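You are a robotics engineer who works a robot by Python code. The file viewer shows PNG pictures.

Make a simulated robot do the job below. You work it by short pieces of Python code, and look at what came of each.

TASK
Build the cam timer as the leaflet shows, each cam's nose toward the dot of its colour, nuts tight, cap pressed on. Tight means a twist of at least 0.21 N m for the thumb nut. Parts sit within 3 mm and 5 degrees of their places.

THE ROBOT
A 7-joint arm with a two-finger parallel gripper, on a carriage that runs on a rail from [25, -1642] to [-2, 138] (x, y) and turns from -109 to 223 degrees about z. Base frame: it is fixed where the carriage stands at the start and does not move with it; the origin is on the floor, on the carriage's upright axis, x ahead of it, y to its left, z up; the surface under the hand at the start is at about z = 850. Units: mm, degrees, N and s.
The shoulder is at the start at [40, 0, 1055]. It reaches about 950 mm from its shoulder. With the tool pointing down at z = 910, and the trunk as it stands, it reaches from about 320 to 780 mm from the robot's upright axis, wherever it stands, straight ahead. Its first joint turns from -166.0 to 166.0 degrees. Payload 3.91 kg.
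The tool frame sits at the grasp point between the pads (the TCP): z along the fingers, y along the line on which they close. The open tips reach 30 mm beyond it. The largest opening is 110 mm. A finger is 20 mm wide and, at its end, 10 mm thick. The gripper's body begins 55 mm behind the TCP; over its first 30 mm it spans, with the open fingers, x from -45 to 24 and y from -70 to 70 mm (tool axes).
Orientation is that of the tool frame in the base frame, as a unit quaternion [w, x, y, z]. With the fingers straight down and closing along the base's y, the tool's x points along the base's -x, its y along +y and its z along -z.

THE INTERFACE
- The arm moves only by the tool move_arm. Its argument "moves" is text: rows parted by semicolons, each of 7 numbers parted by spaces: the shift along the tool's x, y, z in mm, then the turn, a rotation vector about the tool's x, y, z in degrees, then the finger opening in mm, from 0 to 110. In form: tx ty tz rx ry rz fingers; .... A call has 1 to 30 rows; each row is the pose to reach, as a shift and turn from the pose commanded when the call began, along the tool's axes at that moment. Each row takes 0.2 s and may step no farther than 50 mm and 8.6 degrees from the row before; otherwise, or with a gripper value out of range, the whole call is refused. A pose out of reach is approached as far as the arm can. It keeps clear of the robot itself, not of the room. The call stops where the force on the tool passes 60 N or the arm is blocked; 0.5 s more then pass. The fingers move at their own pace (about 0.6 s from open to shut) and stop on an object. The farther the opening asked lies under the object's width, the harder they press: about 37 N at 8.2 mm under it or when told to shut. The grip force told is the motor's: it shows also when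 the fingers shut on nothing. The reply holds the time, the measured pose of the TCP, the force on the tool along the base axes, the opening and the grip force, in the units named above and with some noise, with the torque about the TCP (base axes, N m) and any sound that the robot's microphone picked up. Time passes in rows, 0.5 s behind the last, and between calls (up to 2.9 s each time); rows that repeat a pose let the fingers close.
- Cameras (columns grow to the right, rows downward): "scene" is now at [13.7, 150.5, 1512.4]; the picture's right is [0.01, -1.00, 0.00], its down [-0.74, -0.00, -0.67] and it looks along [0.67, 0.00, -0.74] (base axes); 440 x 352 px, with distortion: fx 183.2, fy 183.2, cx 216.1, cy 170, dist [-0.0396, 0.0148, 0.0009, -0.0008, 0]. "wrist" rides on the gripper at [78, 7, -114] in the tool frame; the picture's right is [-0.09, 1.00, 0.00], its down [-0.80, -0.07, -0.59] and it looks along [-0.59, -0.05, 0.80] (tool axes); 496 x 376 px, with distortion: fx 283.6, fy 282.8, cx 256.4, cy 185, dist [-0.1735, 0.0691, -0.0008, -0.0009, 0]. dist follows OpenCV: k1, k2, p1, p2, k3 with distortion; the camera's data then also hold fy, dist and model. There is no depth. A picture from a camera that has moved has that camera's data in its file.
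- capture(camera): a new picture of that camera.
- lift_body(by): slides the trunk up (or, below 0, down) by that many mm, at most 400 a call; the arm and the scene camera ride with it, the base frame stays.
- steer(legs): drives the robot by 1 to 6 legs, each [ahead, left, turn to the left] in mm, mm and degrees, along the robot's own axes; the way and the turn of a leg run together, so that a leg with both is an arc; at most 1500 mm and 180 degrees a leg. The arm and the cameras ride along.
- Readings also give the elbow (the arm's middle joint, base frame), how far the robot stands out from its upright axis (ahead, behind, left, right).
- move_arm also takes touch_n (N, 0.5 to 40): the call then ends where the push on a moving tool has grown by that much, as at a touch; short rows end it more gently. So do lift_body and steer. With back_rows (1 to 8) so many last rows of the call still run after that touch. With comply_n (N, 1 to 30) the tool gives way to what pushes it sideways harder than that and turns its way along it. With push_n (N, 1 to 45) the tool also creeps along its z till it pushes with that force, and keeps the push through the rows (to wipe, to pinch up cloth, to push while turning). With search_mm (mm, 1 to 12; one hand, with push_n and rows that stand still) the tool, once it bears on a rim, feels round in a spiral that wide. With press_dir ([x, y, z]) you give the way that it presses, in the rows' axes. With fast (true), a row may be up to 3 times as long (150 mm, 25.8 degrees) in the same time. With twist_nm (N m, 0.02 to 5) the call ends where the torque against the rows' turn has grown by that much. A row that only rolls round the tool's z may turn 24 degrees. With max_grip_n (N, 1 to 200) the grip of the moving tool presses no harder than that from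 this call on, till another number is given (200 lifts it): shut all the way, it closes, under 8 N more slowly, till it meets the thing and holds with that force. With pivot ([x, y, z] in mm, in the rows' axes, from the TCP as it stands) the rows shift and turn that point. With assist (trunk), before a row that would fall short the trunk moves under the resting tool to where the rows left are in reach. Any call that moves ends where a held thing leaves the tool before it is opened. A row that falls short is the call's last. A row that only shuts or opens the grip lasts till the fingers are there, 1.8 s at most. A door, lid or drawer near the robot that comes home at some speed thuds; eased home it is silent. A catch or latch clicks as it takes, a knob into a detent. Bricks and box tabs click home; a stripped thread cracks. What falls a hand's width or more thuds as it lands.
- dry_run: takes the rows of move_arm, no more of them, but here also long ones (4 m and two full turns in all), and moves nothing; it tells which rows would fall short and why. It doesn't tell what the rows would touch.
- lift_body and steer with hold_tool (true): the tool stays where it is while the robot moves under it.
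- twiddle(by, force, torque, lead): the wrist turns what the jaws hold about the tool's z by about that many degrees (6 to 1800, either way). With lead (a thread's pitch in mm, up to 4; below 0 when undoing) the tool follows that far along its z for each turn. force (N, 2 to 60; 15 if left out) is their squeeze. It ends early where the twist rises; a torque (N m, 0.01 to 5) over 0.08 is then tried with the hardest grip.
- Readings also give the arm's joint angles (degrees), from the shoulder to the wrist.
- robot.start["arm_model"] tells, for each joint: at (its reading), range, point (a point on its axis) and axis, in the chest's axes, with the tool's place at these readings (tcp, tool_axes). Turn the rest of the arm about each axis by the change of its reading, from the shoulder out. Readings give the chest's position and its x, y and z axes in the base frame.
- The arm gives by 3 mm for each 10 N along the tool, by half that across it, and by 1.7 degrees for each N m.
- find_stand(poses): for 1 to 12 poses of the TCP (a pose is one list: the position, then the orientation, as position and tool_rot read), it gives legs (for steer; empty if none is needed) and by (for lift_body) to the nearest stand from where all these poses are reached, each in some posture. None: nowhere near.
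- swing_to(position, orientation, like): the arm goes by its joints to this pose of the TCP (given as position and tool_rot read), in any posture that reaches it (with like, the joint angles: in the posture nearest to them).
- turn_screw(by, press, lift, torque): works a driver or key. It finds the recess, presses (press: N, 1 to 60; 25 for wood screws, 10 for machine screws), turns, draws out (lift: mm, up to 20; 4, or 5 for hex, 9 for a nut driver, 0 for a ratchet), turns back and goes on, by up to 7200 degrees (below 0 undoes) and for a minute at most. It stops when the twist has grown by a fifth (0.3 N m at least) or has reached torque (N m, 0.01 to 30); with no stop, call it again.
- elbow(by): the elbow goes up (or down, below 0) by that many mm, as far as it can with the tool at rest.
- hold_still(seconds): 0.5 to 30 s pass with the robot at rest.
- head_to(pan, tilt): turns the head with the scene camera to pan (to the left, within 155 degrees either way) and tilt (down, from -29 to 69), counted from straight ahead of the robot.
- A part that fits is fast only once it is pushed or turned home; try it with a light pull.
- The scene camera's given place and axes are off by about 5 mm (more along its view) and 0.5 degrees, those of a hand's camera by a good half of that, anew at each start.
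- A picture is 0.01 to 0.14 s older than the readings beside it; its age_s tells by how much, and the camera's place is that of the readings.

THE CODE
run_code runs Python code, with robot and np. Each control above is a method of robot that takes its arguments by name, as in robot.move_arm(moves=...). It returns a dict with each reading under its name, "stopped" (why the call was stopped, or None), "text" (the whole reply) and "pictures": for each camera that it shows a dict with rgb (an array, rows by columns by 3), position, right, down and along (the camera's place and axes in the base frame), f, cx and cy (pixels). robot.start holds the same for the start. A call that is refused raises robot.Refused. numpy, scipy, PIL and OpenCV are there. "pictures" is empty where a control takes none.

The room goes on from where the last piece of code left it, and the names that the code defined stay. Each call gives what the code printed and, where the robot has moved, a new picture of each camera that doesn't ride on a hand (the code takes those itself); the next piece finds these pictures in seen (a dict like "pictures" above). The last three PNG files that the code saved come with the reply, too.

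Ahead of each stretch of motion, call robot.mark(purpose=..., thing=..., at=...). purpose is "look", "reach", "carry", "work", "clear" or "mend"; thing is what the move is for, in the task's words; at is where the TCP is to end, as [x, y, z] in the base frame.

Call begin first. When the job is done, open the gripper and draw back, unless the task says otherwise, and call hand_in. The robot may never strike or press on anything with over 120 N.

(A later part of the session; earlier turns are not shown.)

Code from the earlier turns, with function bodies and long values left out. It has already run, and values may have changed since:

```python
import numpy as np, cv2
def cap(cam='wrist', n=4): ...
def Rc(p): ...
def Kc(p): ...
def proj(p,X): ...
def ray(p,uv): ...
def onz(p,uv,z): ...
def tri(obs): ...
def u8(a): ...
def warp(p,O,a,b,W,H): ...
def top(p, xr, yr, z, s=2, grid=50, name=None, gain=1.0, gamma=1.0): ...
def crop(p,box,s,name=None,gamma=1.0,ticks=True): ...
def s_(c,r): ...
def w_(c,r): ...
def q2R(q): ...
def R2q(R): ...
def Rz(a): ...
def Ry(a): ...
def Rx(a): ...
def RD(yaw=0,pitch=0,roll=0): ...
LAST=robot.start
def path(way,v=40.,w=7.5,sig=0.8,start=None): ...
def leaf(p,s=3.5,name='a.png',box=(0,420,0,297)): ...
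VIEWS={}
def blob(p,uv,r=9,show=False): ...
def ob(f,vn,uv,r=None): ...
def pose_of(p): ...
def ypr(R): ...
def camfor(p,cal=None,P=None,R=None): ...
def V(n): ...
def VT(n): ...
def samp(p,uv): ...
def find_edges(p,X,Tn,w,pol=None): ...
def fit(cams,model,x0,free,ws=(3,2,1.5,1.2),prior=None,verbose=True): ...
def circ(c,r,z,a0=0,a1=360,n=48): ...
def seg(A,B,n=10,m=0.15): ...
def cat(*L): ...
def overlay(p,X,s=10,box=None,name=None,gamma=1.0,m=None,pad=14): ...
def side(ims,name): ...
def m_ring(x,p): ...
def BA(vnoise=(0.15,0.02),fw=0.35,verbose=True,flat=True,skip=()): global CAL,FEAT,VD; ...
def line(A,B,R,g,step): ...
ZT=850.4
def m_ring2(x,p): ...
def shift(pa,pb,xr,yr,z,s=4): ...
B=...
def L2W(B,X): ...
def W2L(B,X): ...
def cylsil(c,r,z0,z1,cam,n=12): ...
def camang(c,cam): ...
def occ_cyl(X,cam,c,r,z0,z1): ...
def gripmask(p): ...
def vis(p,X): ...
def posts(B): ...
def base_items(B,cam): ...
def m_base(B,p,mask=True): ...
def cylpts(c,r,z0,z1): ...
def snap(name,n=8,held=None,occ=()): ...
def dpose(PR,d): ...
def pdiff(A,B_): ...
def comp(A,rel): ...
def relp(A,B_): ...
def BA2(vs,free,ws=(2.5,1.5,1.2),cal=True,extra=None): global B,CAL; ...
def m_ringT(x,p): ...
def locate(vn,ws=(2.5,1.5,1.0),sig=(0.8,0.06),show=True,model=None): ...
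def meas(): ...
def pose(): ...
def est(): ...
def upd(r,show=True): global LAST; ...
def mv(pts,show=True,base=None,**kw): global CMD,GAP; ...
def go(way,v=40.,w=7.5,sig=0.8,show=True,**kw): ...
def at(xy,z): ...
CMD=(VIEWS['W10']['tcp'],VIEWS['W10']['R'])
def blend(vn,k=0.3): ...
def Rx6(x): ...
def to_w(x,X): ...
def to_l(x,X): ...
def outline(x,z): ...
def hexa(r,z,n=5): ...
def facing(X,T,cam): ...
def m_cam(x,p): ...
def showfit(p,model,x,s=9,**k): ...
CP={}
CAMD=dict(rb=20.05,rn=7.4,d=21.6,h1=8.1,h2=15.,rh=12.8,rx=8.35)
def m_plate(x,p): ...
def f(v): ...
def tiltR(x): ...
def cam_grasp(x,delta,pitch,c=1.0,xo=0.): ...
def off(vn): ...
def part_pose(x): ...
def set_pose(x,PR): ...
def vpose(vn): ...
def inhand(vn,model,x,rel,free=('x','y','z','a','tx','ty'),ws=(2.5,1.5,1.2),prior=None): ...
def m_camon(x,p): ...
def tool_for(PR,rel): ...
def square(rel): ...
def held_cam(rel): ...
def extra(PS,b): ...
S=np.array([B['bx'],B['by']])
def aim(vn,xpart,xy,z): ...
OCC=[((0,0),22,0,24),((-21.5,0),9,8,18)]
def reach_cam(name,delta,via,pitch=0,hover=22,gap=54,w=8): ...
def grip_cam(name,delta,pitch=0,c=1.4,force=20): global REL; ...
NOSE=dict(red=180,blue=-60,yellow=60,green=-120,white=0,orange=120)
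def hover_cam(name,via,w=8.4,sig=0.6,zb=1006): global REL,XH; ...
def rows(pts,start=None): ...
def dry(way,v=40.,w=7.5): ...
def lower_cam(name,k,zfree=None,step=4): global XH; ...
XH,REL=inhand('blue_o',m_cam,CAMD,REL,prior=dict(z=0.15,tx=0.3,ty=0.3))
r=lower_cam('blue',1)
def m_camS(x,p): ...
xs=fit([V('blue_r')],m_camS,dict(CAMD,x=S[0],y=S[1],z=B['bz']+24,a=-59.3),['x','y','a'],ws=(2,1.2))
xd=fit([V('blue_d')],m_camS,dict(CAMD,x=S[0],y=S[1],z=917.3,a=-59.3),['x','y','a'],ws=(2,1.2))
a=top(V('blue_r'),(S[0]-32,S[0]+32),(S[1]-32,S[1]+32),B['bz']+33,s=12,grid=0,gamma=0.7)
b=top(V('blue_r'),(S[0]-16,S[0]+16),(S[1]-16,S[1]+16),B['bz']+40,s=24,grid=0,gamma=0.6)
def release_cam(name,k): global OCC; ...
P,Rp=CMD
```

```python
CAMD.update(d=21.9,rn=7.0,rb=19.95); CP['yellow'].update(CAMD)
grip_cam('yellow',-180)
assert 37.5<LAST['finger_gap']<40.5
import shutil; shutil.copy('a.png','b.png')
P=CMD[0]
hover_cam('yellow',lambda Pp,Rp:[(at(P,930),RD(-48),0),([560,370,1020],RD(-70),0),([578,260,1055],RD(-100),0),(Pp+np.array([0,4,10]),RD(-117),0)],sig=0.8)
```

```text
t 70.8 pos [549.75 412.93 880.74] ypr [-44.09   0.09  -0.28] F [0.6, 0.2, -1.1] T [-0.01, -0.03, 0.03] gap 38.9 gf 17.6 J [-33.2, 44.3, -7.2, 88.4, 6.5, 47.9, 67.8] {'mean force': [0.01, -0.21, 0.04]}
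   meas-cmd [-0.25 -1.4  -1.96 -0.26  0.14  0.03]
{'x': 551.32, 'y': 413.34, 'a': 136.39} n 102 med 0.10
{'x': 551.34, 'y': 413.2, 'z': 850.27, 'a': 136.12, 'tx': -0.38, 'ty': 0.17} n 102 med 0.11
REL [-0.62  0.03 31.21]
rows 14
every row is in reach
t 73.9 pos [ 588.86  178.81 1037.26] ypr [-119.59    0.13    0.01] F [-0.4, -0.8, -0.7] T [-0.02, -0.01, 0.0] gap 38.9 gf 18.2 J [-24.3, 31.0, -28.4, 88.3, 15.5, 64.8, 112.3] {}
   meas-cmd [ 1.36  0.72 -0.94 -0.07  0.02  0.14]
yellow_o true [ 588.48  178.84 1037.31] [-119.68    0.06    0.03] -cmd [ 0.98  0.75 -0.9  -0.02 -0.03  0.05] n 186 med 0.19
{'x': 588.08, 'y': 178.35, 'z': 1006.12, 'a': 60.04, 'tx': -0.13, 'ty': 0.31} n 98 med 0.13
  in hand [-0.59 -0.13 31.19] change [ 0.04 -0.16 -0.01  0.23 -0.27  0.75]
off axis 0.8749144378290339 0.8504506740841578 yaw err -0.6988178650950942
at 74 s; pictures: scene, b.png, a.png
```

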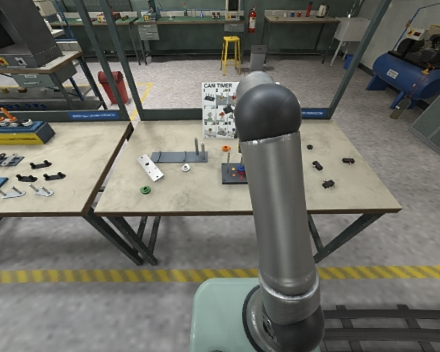

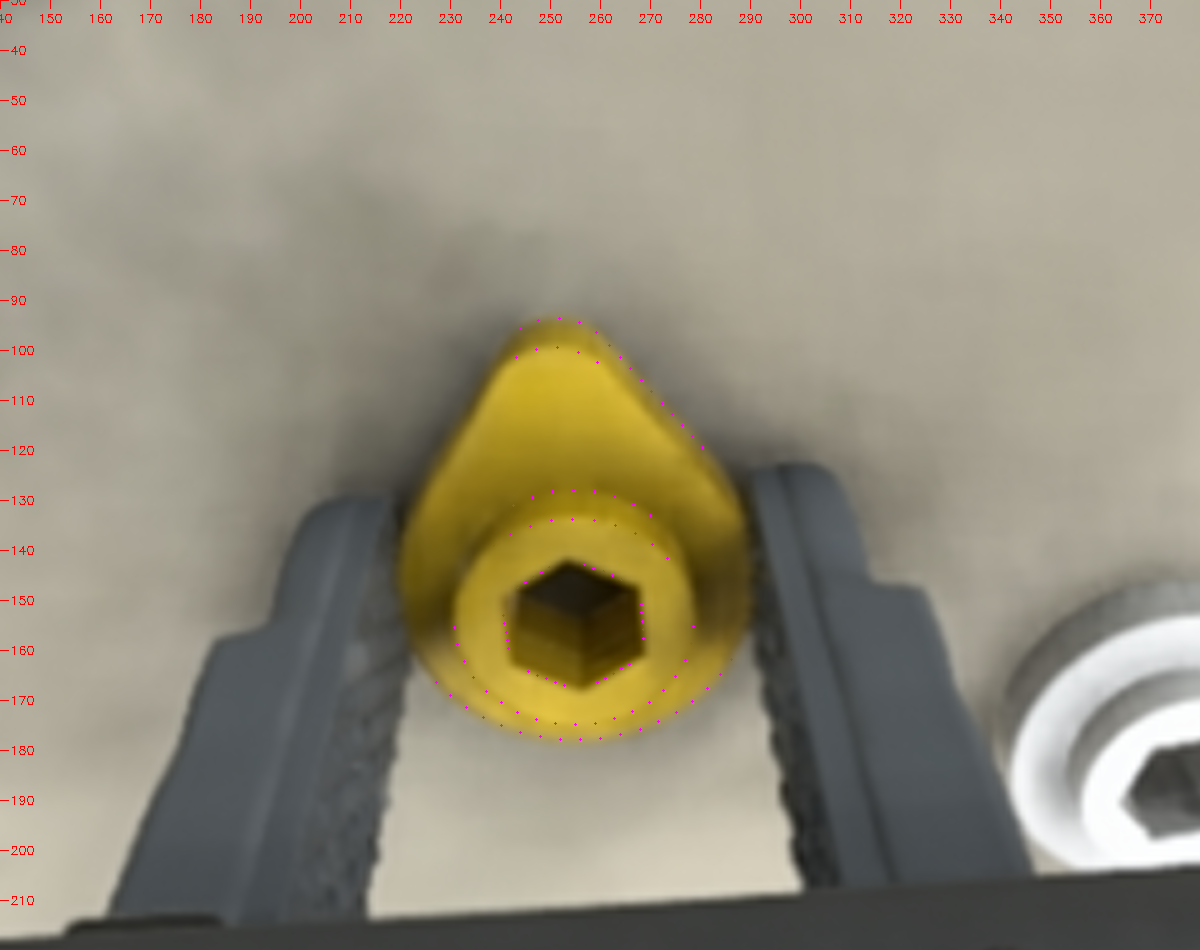

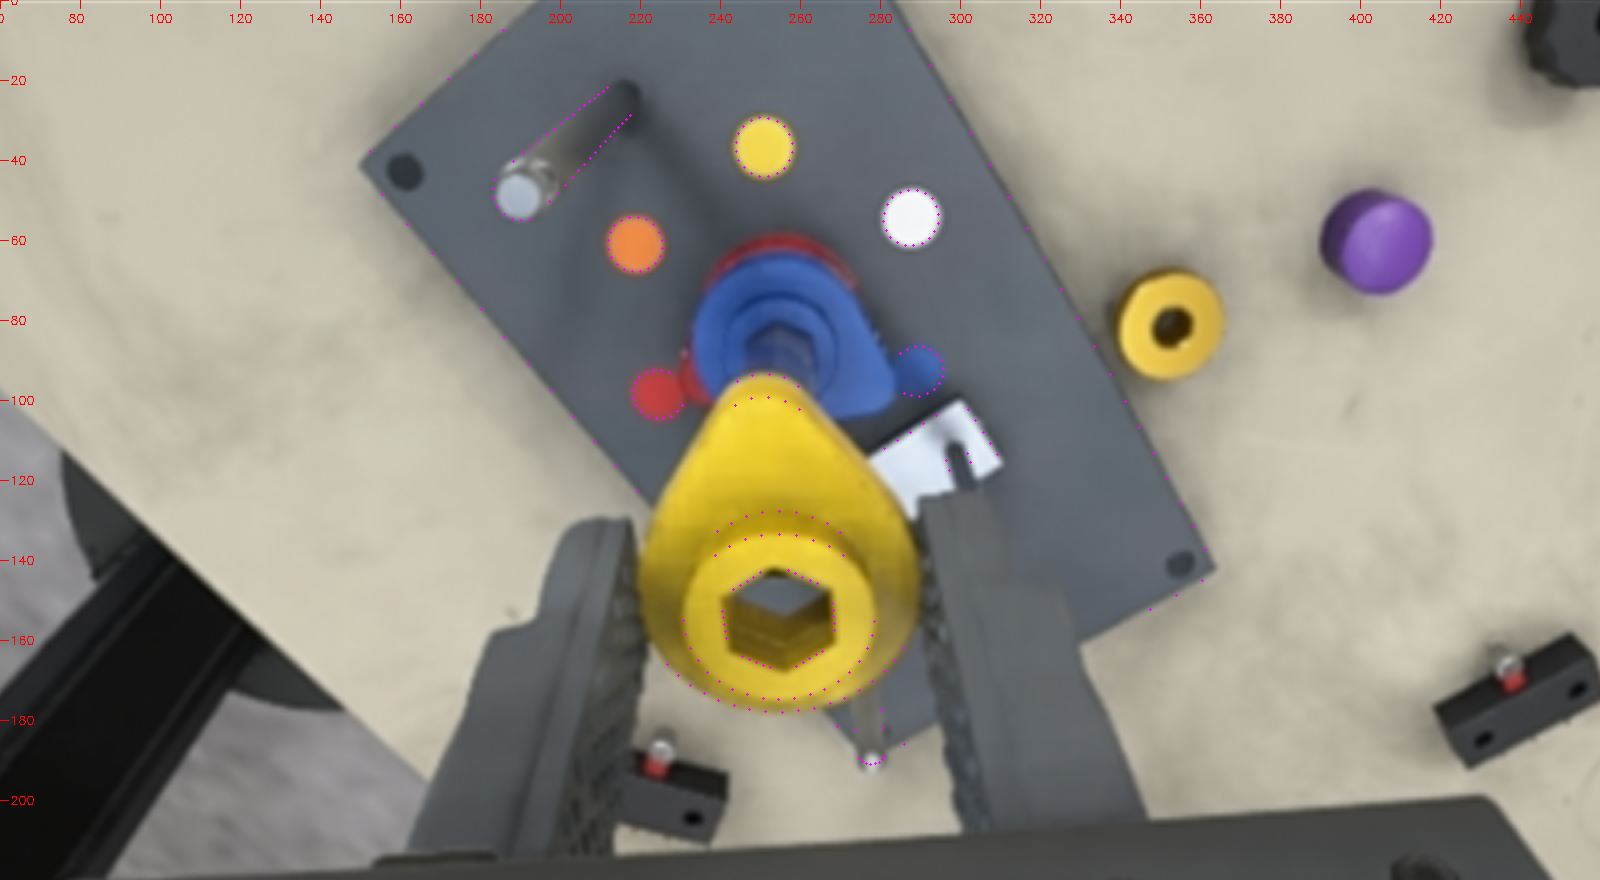

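```python
E0=np.array([0.3,-0.15,0])
def lower_cam(name,k,step=4,extra=(0,0)):
    global XH
    vn=name+'_o'; p=VIEWS[vn]; Rp=CMD[1]
    seat=B['bz']+8+16*k; zend=max(917.5,seat+1.5)
    ya=(NOSE[name]+B['ba']-XH['a']+180)%360-180; Rp=Rz(0.8*ya)@Rp
    d=at(S-np.array([XH['x'],XH['y']]),0)+0.5*(p['tcp']-p['cmd'][0]-E0)*np.array([1,1,0])+at(extra,0)
    f=lambda z: p['cmd'][0]+d+np.array([0,0,z-XH['z']])
    pts=[(f(1001),Rp,0)]+line(f(1001),f(max(972,zend)),Rp,0,5)
    if zend<972: pts+=line(f(972),f(max(960,zend)),Rp,0,2.5)
    if zend<960: pts+=line(f(960),f(zend),Rp,0,step)
    r=mv(pts,touch_n=8)
    vn=name+'_d'; snap(vn,held=held_cam(REL),occ=OCC); locate(vn)
    XD,_=inhand(vn,m_cam,dict(CAMD,shaft=998-zend),REL,prior=dict(z=0.3,tx=0.5,ty=0.5)); print('off axis',XD['x']-S[0],XD['y']-S[1],'above seat',XD['z']-seat)
    showfit(V(vn),m_cam,XD,s=5,box=(140,30,380,220),name='a.png',gamma=0.8)
    return r
xs=fit([V('yellow_o'),V('blue_r')],m_camS,dict(CAMD,x=S[0],y=S[1],z=B['bz']+24,a=-59.3),['x','y','z','a'],ws=(2,1.2)); print('blue seat',xs['z']-B['bz'])
r=lower_cam('yellow',2)
if not r['stopped']: release_cam('yellow',2)
```

```text
{'x': 587.67, 'y': 177.86, 'z': 889.38, 'a': -59.26} n 97 med 0.14
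blue seat 23.54193350558546
t 78.9 pos [587.64 177.01 949.15] ypr [-119.07    0.17   -0.08] F [-0.3, 0.0, -0.6] T [0.03, 0.03, 0.01] gap 38.9 gf 18.2 J [-23.6, 37.1, -27.3, 94.0, 19.8, 53.9, 108.4] {}
   meas-cmd [ 0.67 -0.67 -0.44 -0.06  0.12  0.1 ]
yellow_d true [587.38 177.6  948.47] [-119.15    0.09    0.02] -cmd [ 0.41 -0.08 -1.11 -0.04  0.    0.02] n 132 med 0.30
{'x': 587.2, 'y': 177.14, 'z': 917.46, 'a': 60.84, 'tx': -0.57, 'ty': 0.11} n 77 med 0.10
  in hand [-0.44  0.06 31.02] change [ 0.18  0.03 -0.19 -0.17 -0.52  0.48]
off axis 0.00011919006647076458 -0.3573613100203943 above seat 11.616551911144597
t 79.5 pos [587.61 176.92 949.24] ypr [-119.07    0.14    0.01] F [-0.3, 0.3, 0.4] T [0.0, 0.03, 0.04] gap 46.8 gf 0.1 J [-23.6, 37.1, -27.3, 94.0, 19.8, 53.9, 108.4] {'mean force': [0.0, -0.17, -0.11]}
   meas-cmd [ 0.64 -0.77 -0.35 -0.08  0.03  0.1 ]
yellow_r true [587.31 177.54 948.59] [-119.15    0.08    0.03] -cmd [ 0.34 -0.14 -1.   -0.03 -0.01  0.02] n 135 med 0.31
{'x': 587.43, 'y': 177.5, 'a': 61.23} n 51 med 0.10
off 0.23027901019827368 -0.0013191513735080207 yaw 0.4991725141514578
at 80 s; pictures: scene, a.png, b.png
```

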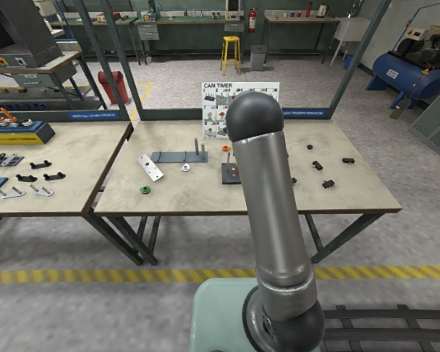

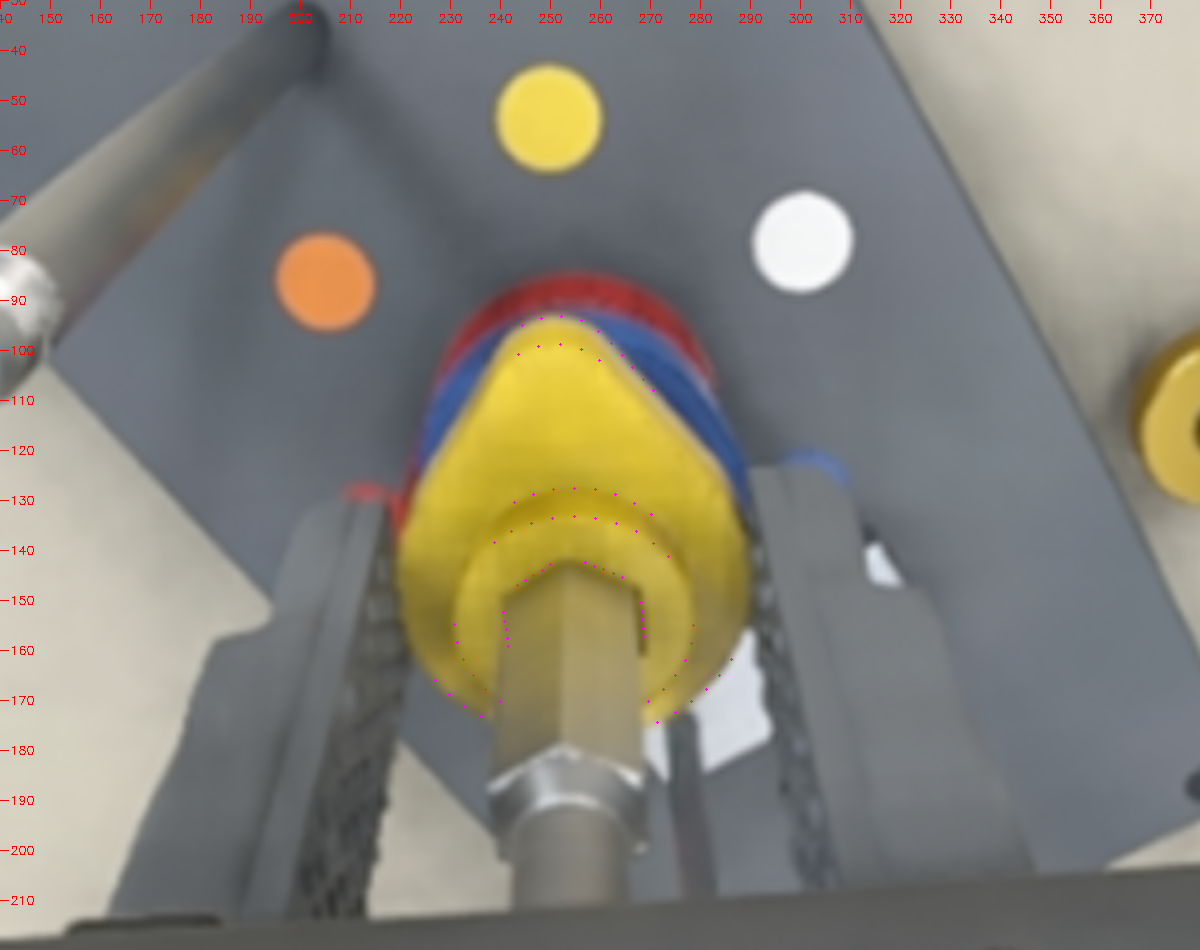

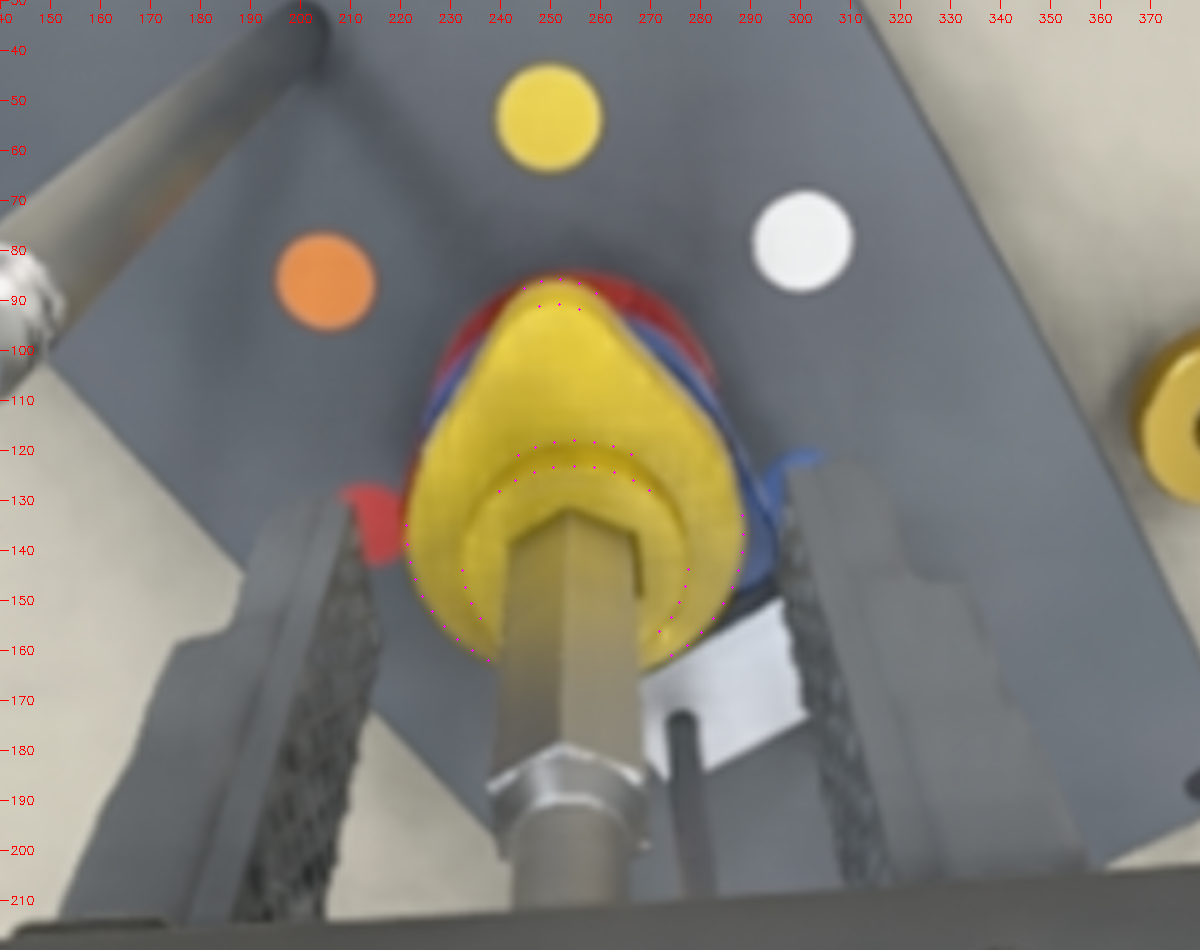

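```python
P,Rp=CMD
way=[(at(P,1045),Rp,50),([515,500,1020],RD(-102),54)]
G,RG,n=cam_grasp(dict(CP['green'],z=ZT),-180,0)
assert dry(way+[(G,RG,54)])
reach_cam('green',-180,way)
```

```text
every row is in reach
t 83.8 pos [488.46 607.84 900.66] ypr [-97.54   0.13   0.05] F [0.4, 0.2, 0.6] T [0.0, -0.02, 0.03] gap 53.6 gf 0.1 J [-55.5, 53.3, -17.0, 68.6, 15.5, 60.3, 134.9] {}
   meas-cmd [ 1.25 -1.02 -2.94 -0.13 -0.03 -0.09]
{'x': 486.59, 'y': 608.73, 'a': 82.56} n 103 med 0.14
{'x': 486.63, 'y': 608.89, 'z': 850.72, 'a': 82.7} n 102 med 0.13
at 84 s; pictures: scene, a.png
```

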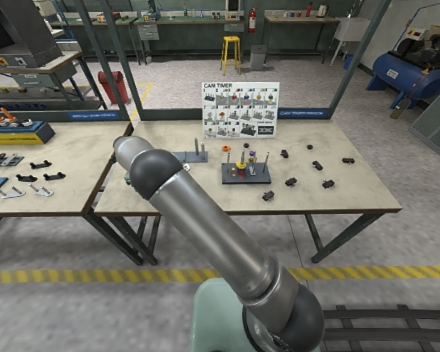

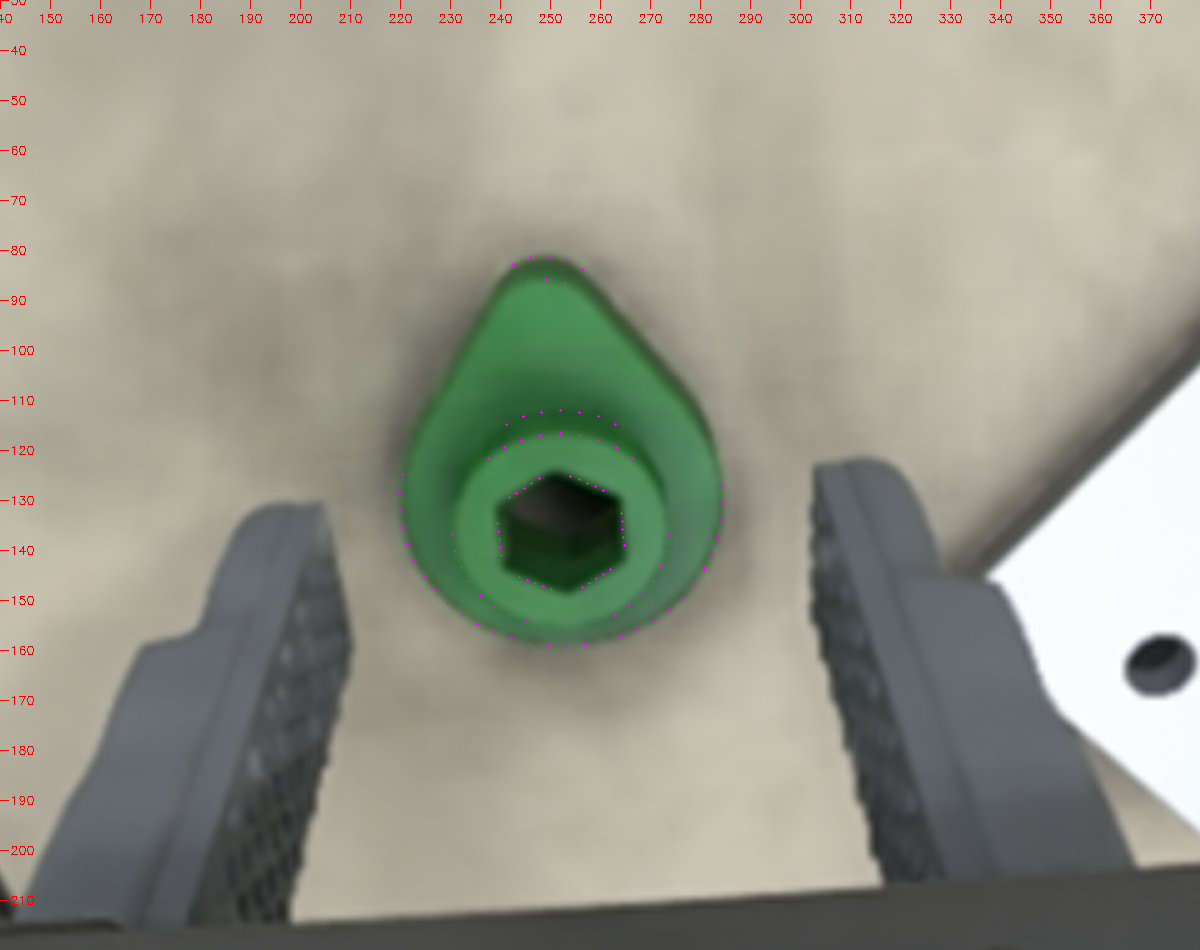

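```python
grip_cam('green',-180,c=1.8)
assert 37.5<LAST['finger_gap']<40.5
shutil.copy('a.png','b.png')
P=CMD[0]
hover_cam('green',lambda Pp,Rp:[(at(P,925),RD(-92),0),([510,500,1010],RD(-45),0),([570,270,1055],RD(35),0),(Pp+np.array([0,4,10]),RD(58),0)],sig=0.8)
```

```text
t 86.0 pos [486.93 608.   883.01] ypr [-97.56   0.17   0.07] F [1.9, 0.7, 0.9] T [0.01, -0.02, 0.05] gap 38.9 gf 18.0 J [-55.6, 54.6, -16.7, 69.2, 15.8, 58.4, 134.9] {'mean force': [0.03, -0.06, 0.06]}
   meas-cmd [ 1.22 -1.44 -1.25 -0.18 -0.05 -0.11]
{'x': 486.62, 'y': 608.05, 'a': 82.52} n 99 med 0.11
{'x': 486.58, 'y': 607.97, 'z': 850.39, 'a': 82.27, 'tx': -0.42, 'ty': 0.17} n 89 med 0.10
REL [-0.46  0.08 32.4 ]
rows 23
every row is in reach
t 90.8 pos [ 588.67  177.14 1039.05] ypr [60.47 -0.2   0.1 ] F [0.5, 0.2, -0.1] T [-0.01, 0.0, -0.01] gap 38.9 gf 17.8 J [2.6, 28.5, 9.4, 88.3, -5.1, 63.7, -52.5] {}
   meas-cmd [ 1.65  0.14 -0.34 -0.23  0.25 -0.23]
green_o true [ 587.94  176.68 1039.28] [60.58  0.03  0.02] -cmd [ 0.92 -0.33 -0.12 -0.07  0.06 -0.11] n 223 med 0.15
{'x': 588.25, 'y': 177.13, 'z': 1006.87, 'a': -119.51, 'tx': -0.33, 'ty': 0.07} n 105 med 0.14
  in hand [-0.53 -0.05 32.41] change [-0.07 -0.13  0.01  0.12  0.23  0.14]
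off axis 1.0445626580723228 -0.3691574633107848 yaw err -0.24993180167831497
at 91 s; pictures: scene, b.png, a.png
```

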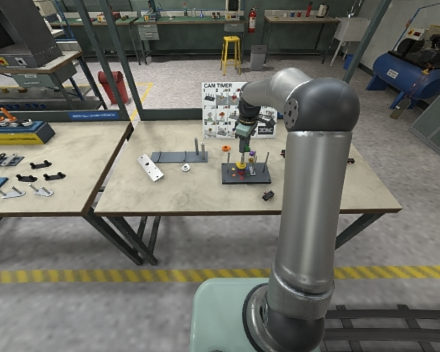

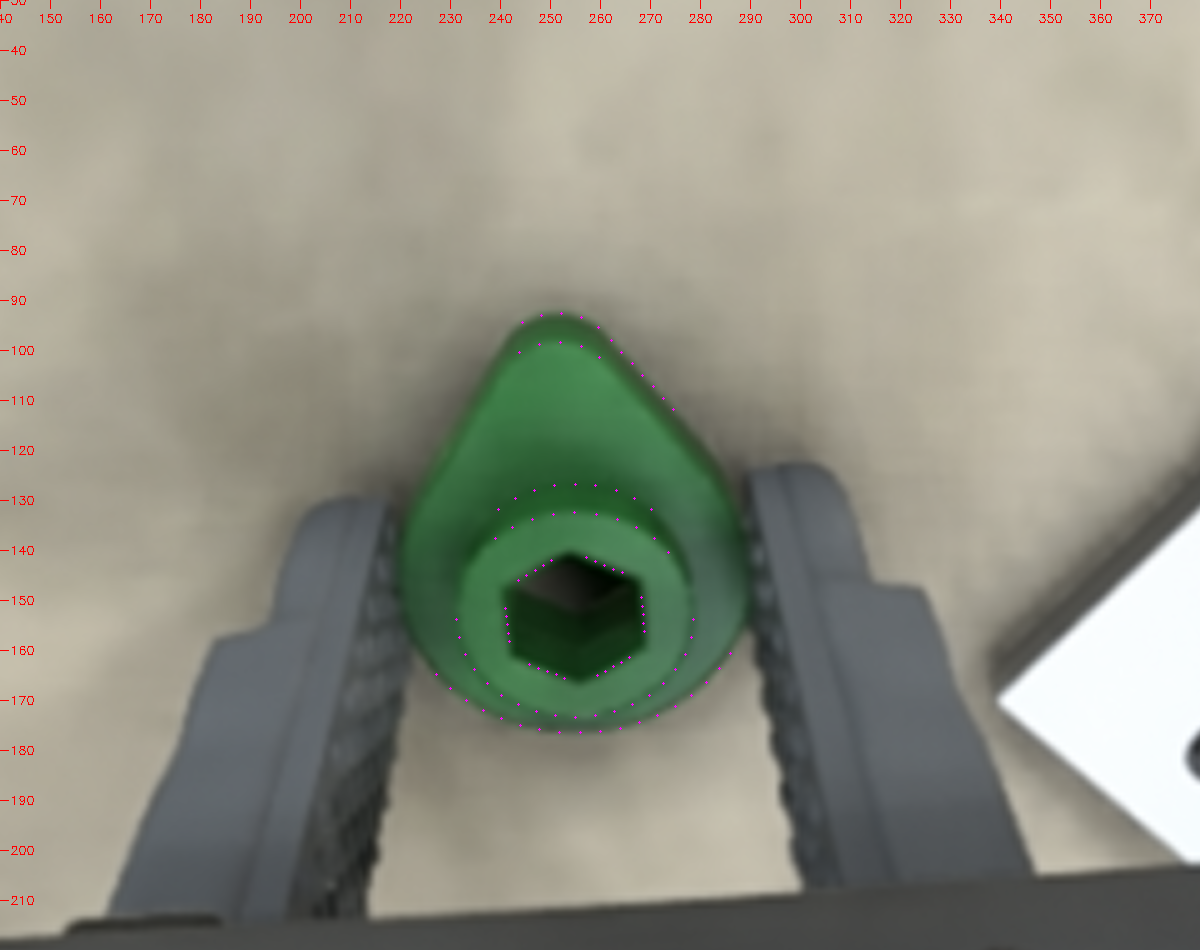

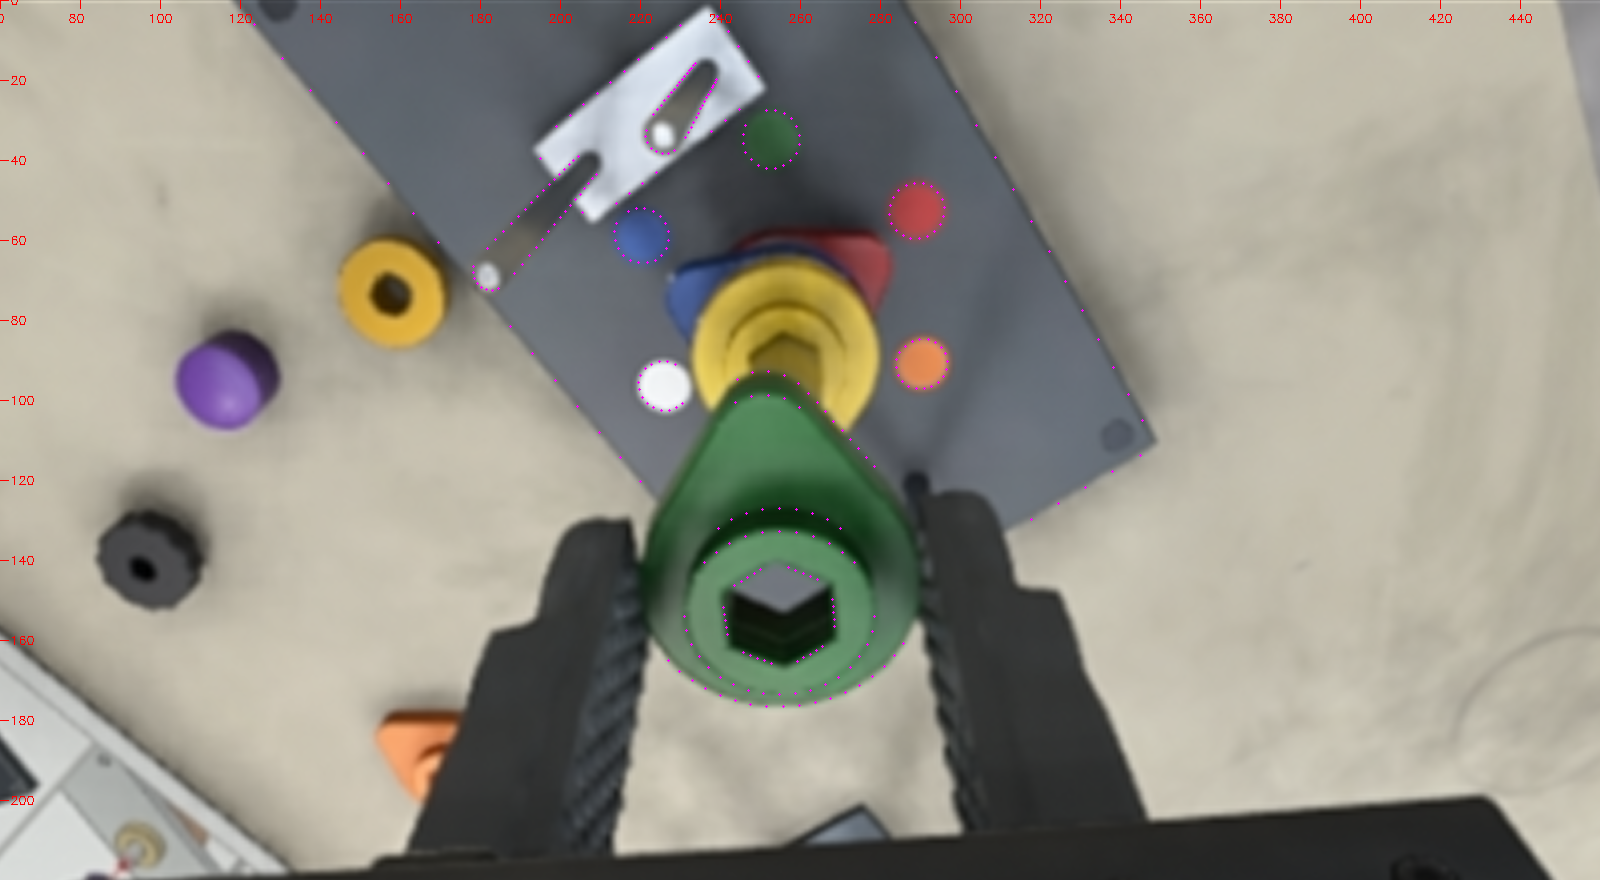

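```python
xs=fit([V('green_o'),V('yellow_r')],m_camS,dict(CAMD,x=S[0],y=S[1],z=B['bz']+40,a=60.7),['x','y','z','a'],ws=(2,1.2)); print('yellow seat',xs['z']-B['bz'])
r=lower_cam('green',3)
if not r['stopped']: release_cam('green',3)
```

```text
{'x': 587.22, 'y': 177.27, 'z': 905.3, 'a': 60.92} n 73 med 0.15
yellow seat 39.462369787466855
t 95.5 pos [586.1  176.74 956.03] ypr [60.92 -0.28  0.05] F [0.8, -2.0, -0.5] T [0.0, -0.01, 0.02] gap 38.9 gf 17.8 J [2.2, 33.9, 8.9, 93.9, -6.5, 52.8, -51.8] {}
   meas-cmd [-0.18 -0.54  0.16 -0.33  0.24  0.03]
green_d true [586.38 177.21 955.67] [60.91 -0.01 -0.03] -cmd [ 0.1  -0.07 -0.2  -0.12  0.04  0.01] n 162 med 0.18
{'x': 586.34, 'y': 177.26, 'z': 924.29, 'a': -119.61, 'tx': -0.05, 'ty': -0.56} n 66 med 0.16
  in hand [-0.02  0.08 31.38] change [ 0.43 -0.   -1.02  0.49 -0.35  0.56]
off axis -0.8656930630047555 -0.24068501698687328 above seat 2.4513031876890636
t 96.2 pos [585.65 177.81 955.74] ypr [60.9  -0.28  0.06] F [-0.2, 0.7, 0.1] T [0.02, 0.02, 0.0] gap 46.6 gf 0.1 J [2.2, 33.9, 8.9, 94.1, -6.4, 52.7, -51.8] {'mean force': [0.75, -0.29, -0.4]}
   meas-cmd [-0.63  0.53 -0.13 -0.31  0.25  0.01]
green_r true [585.8  177.67 955.43] [60.92 -0.05 -0.  ] -cmd [-0.49  0.38 -0.44 -0.15  0.08  0.03] n 180 med 0.19
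{'x': 587.13, 'y': 177.49, 'a': -119.6} n 56 med 0.19
off -0.07143628882442954 -0.013847452549214267 yaw -0.33891384445201145
at 96 s; pictures: scene, a.png, b.png
```

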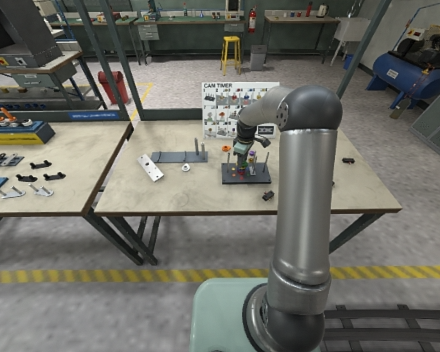

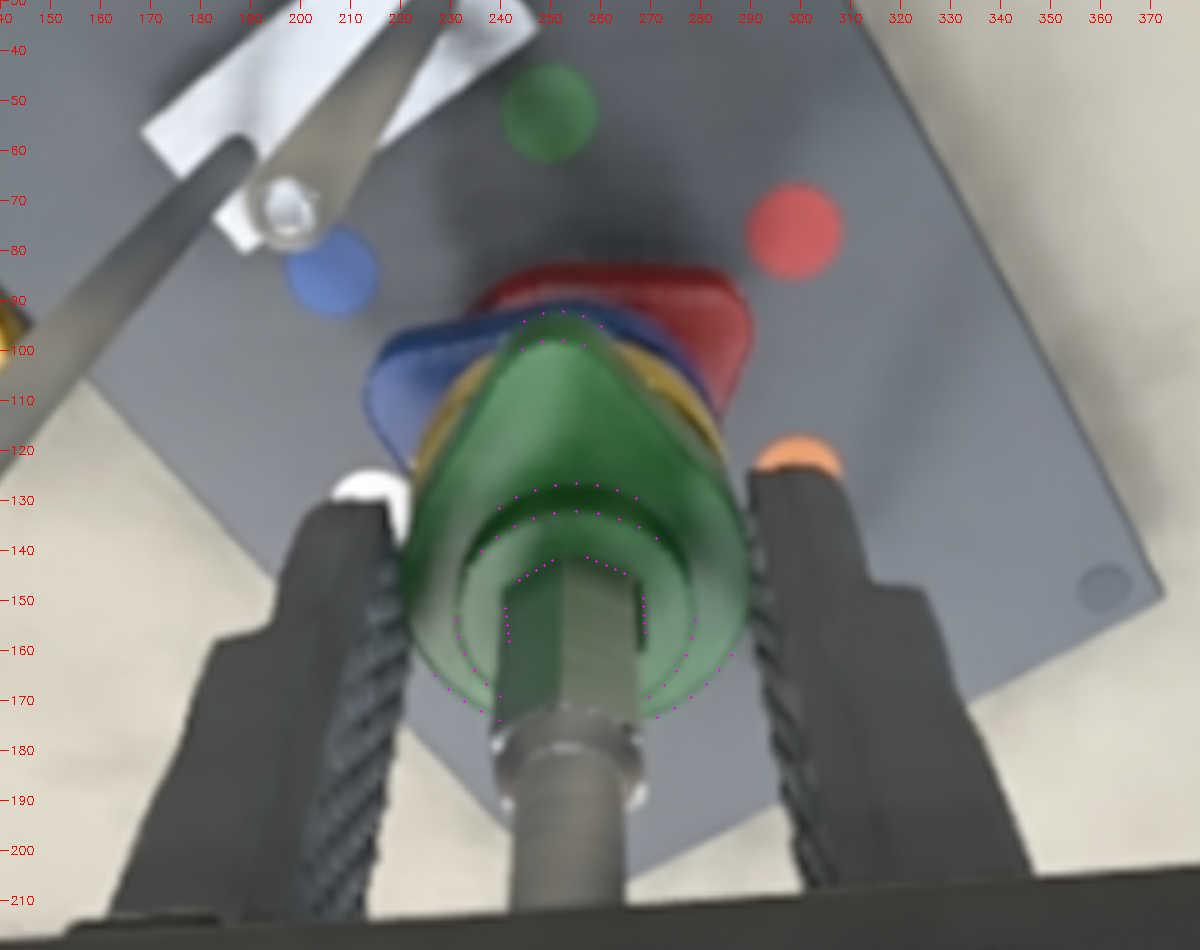

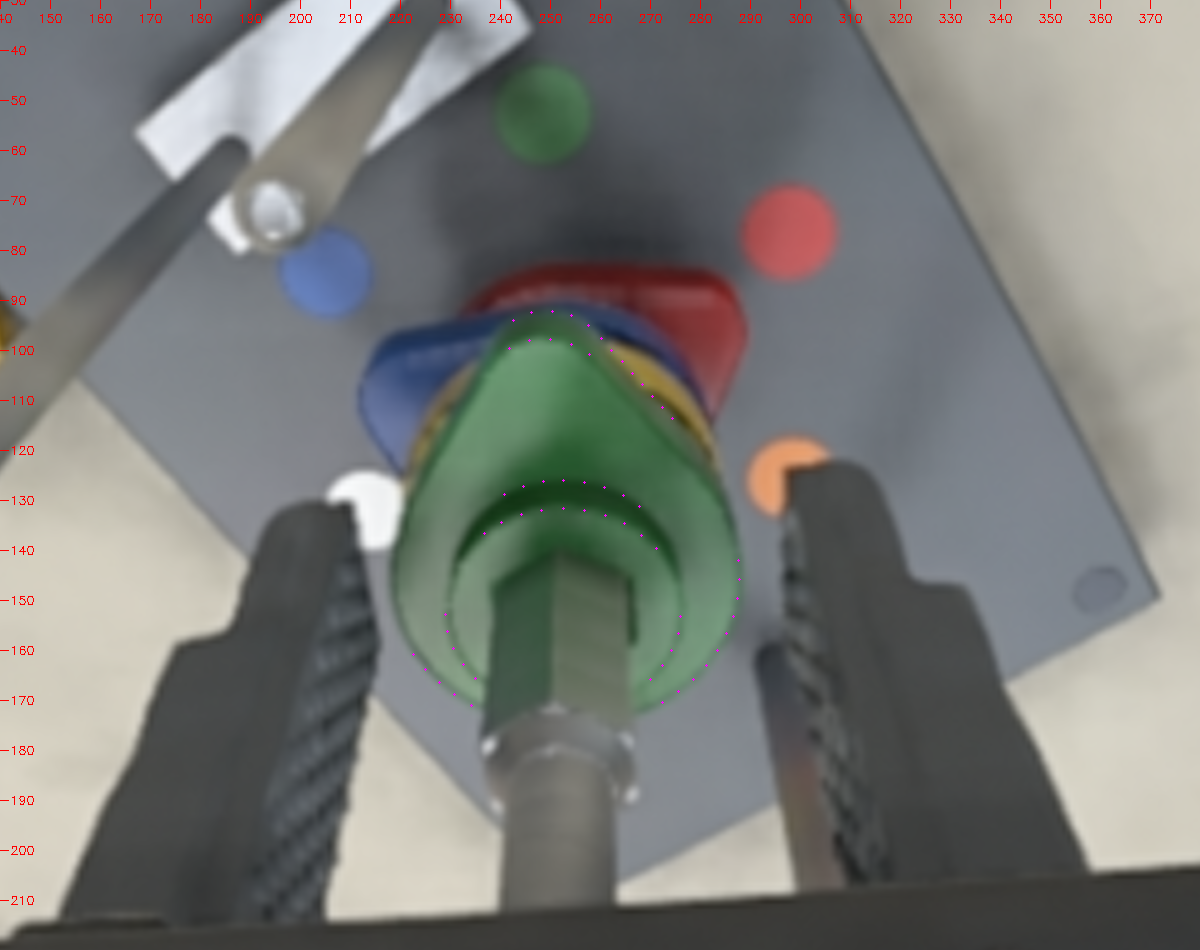

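```python
P,Rp=CMD
CP['white']=fit([V('R1')],m_cam,dict(CP['white'],**CAMD),['x','y','a'],ws=(2,1.2))
way=[(at(P,1045),Rp,50),([608,380,1040],RD(10),54)]
G,RG,n=cam_grasp(dict(CP['white'],z=ZT),0,0)
assert dry(way+[(G,RG,54)])
reach_cam('white',0,way)
```

```text
{'x': 620.48, 'y': 444.4, 'a': -5.19} n 119 med 0.15
every row is in reach
t 99.8 pos [620.75 443.94 902.87] ypr [-5.38 -0.08 -0.09] F [-0.2, 0.3, 0.4] T [0.03, -0.03, -0.02] gap 53.9 gf 0.1 J [-28.5, 53.1, -1.3, 66.5, 1.2, 60.5, 32.5] {}
   meas-cmd [ 0.27 -0.46 -0.73 -0.08  0.09 -0.19]
{'x': 620.93, 'y': 444.82, 'a': -4.79} n 124 med 0.14
{'x': 621.15, 'y': 444.78, 'z': 849.99, 'a': -4.78} n 124 med 0.16
at 100 s; pictures: scene, a.png
```

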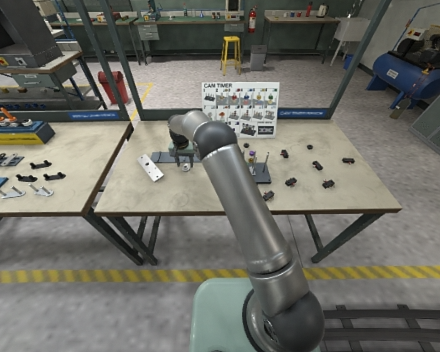

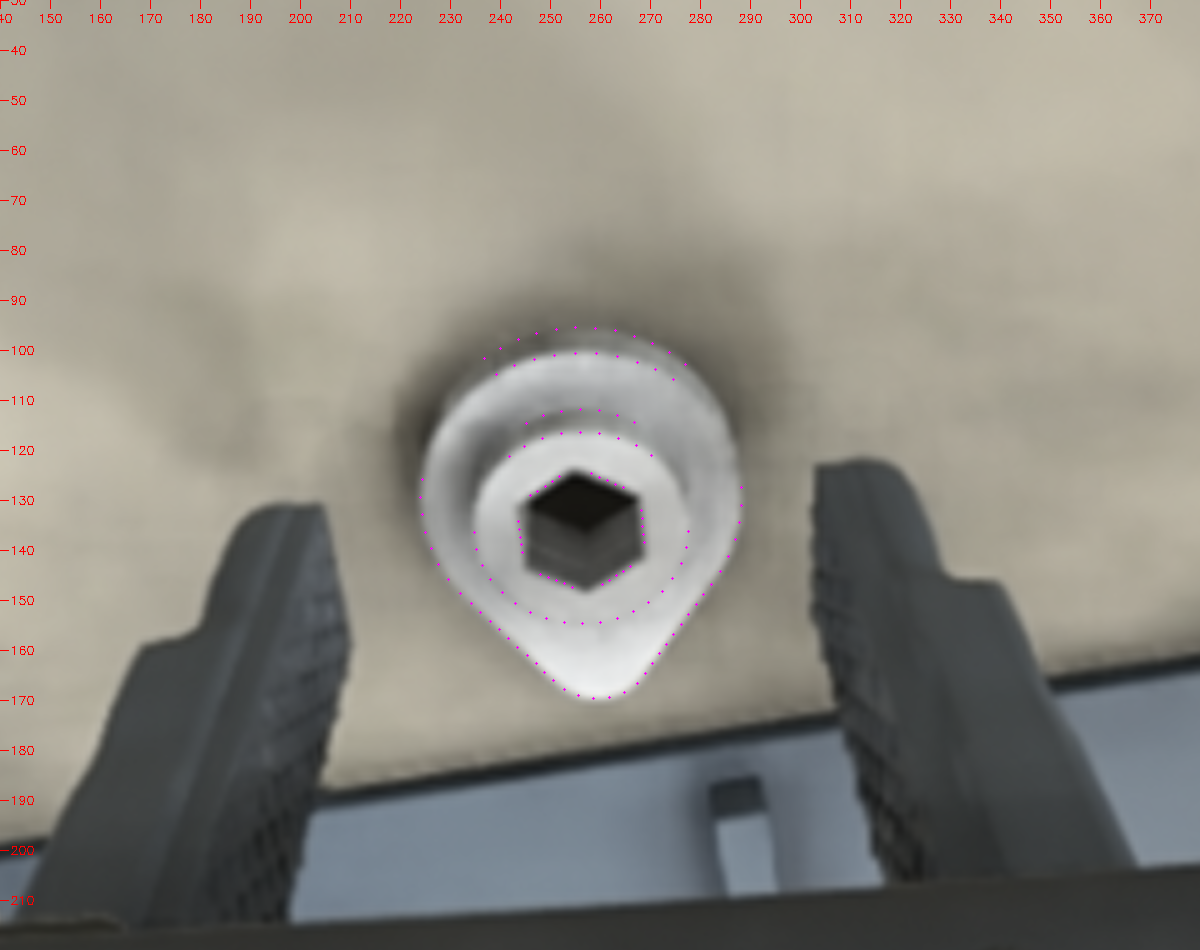

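```python
grip_cam('white',0,c=1.4)
assert 37.5<LAST['finger_gap']<40.5
shutil.copy('a.png','b.png')
P=CMD[0]
hover_cam('white',lambda Pp,Rp:[(at(P,950),RD(-4),0),([608,400,1025],RD(-3),0),([592,260,1055],RD(0),0),(Pp+np.array([0,4,10]),Rp,0)],sig=0.8)
```

```text
t 102.0 pos [621.25 444.84 880.21] ypr [-4.83 -0.16 -0.1 ] F [-0.3, -0.3, -0.7] T [-0.01, 0.03, -0.01] gap 38.6 gf 17.9 J [-28.4, 55.1, -1.1, 66.4, 1.1, 58.7, 32.0] {'mean force': [0.01, -0.09, -0.08]}
   meas-cmd [ 0.51 -0.3  -2.1  -0.08  0.17 -0.05]
{'x': 619.83, 'y': 445.07, 'a': -4.96} n 118 med 0.14
{'x': 619.95, 'y': 445.1, 'z': 850.25, 'a': -5.06, 'tx': 0.2, 'ty': -0.19} n 118 med 0.15
REL [ 1.1   0.13 30.96]
rows 14
every row is in reach
t 105.1 pos [ 587.75  177.25 1037.64] ypr [ 0.73 -0.24 -0.34] F [0.1, -0.8, -0.3] T [0.0, 0.0, -0.01] gap 38.6 gf 18.0 J [-6.4, 28.4, -2.9, 88.4, 1.2, 63.5, 2.6] {}
   meas-cmd [-0.62 -0.14 -0.32 -0.35  0.12 -0.14]
white_o true [ 588.11  177.27 1037.75] [ 0.81 -0.19 -0.16] -cmd [-0.26 -0.12 -0.21 -0.17  0.07 -0.06] n 282 med 0.12
{'x': 586.82, 'y': 177.2, 'z': 1006.8, 'a': 1.06, 'tx': -0.21, 'ty': -0.13} n 117 med 0.21
  in hand [ 1.19  0.03 30.95] change [ 0.09 -0.1  -0.01  0.05 -0.21 -0.38]
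off axis -0.3849988227088943 -0.3042695425527029 yaw err 0.3227570414736647
at 105 s; pictures: scene, b.png, a.png
```

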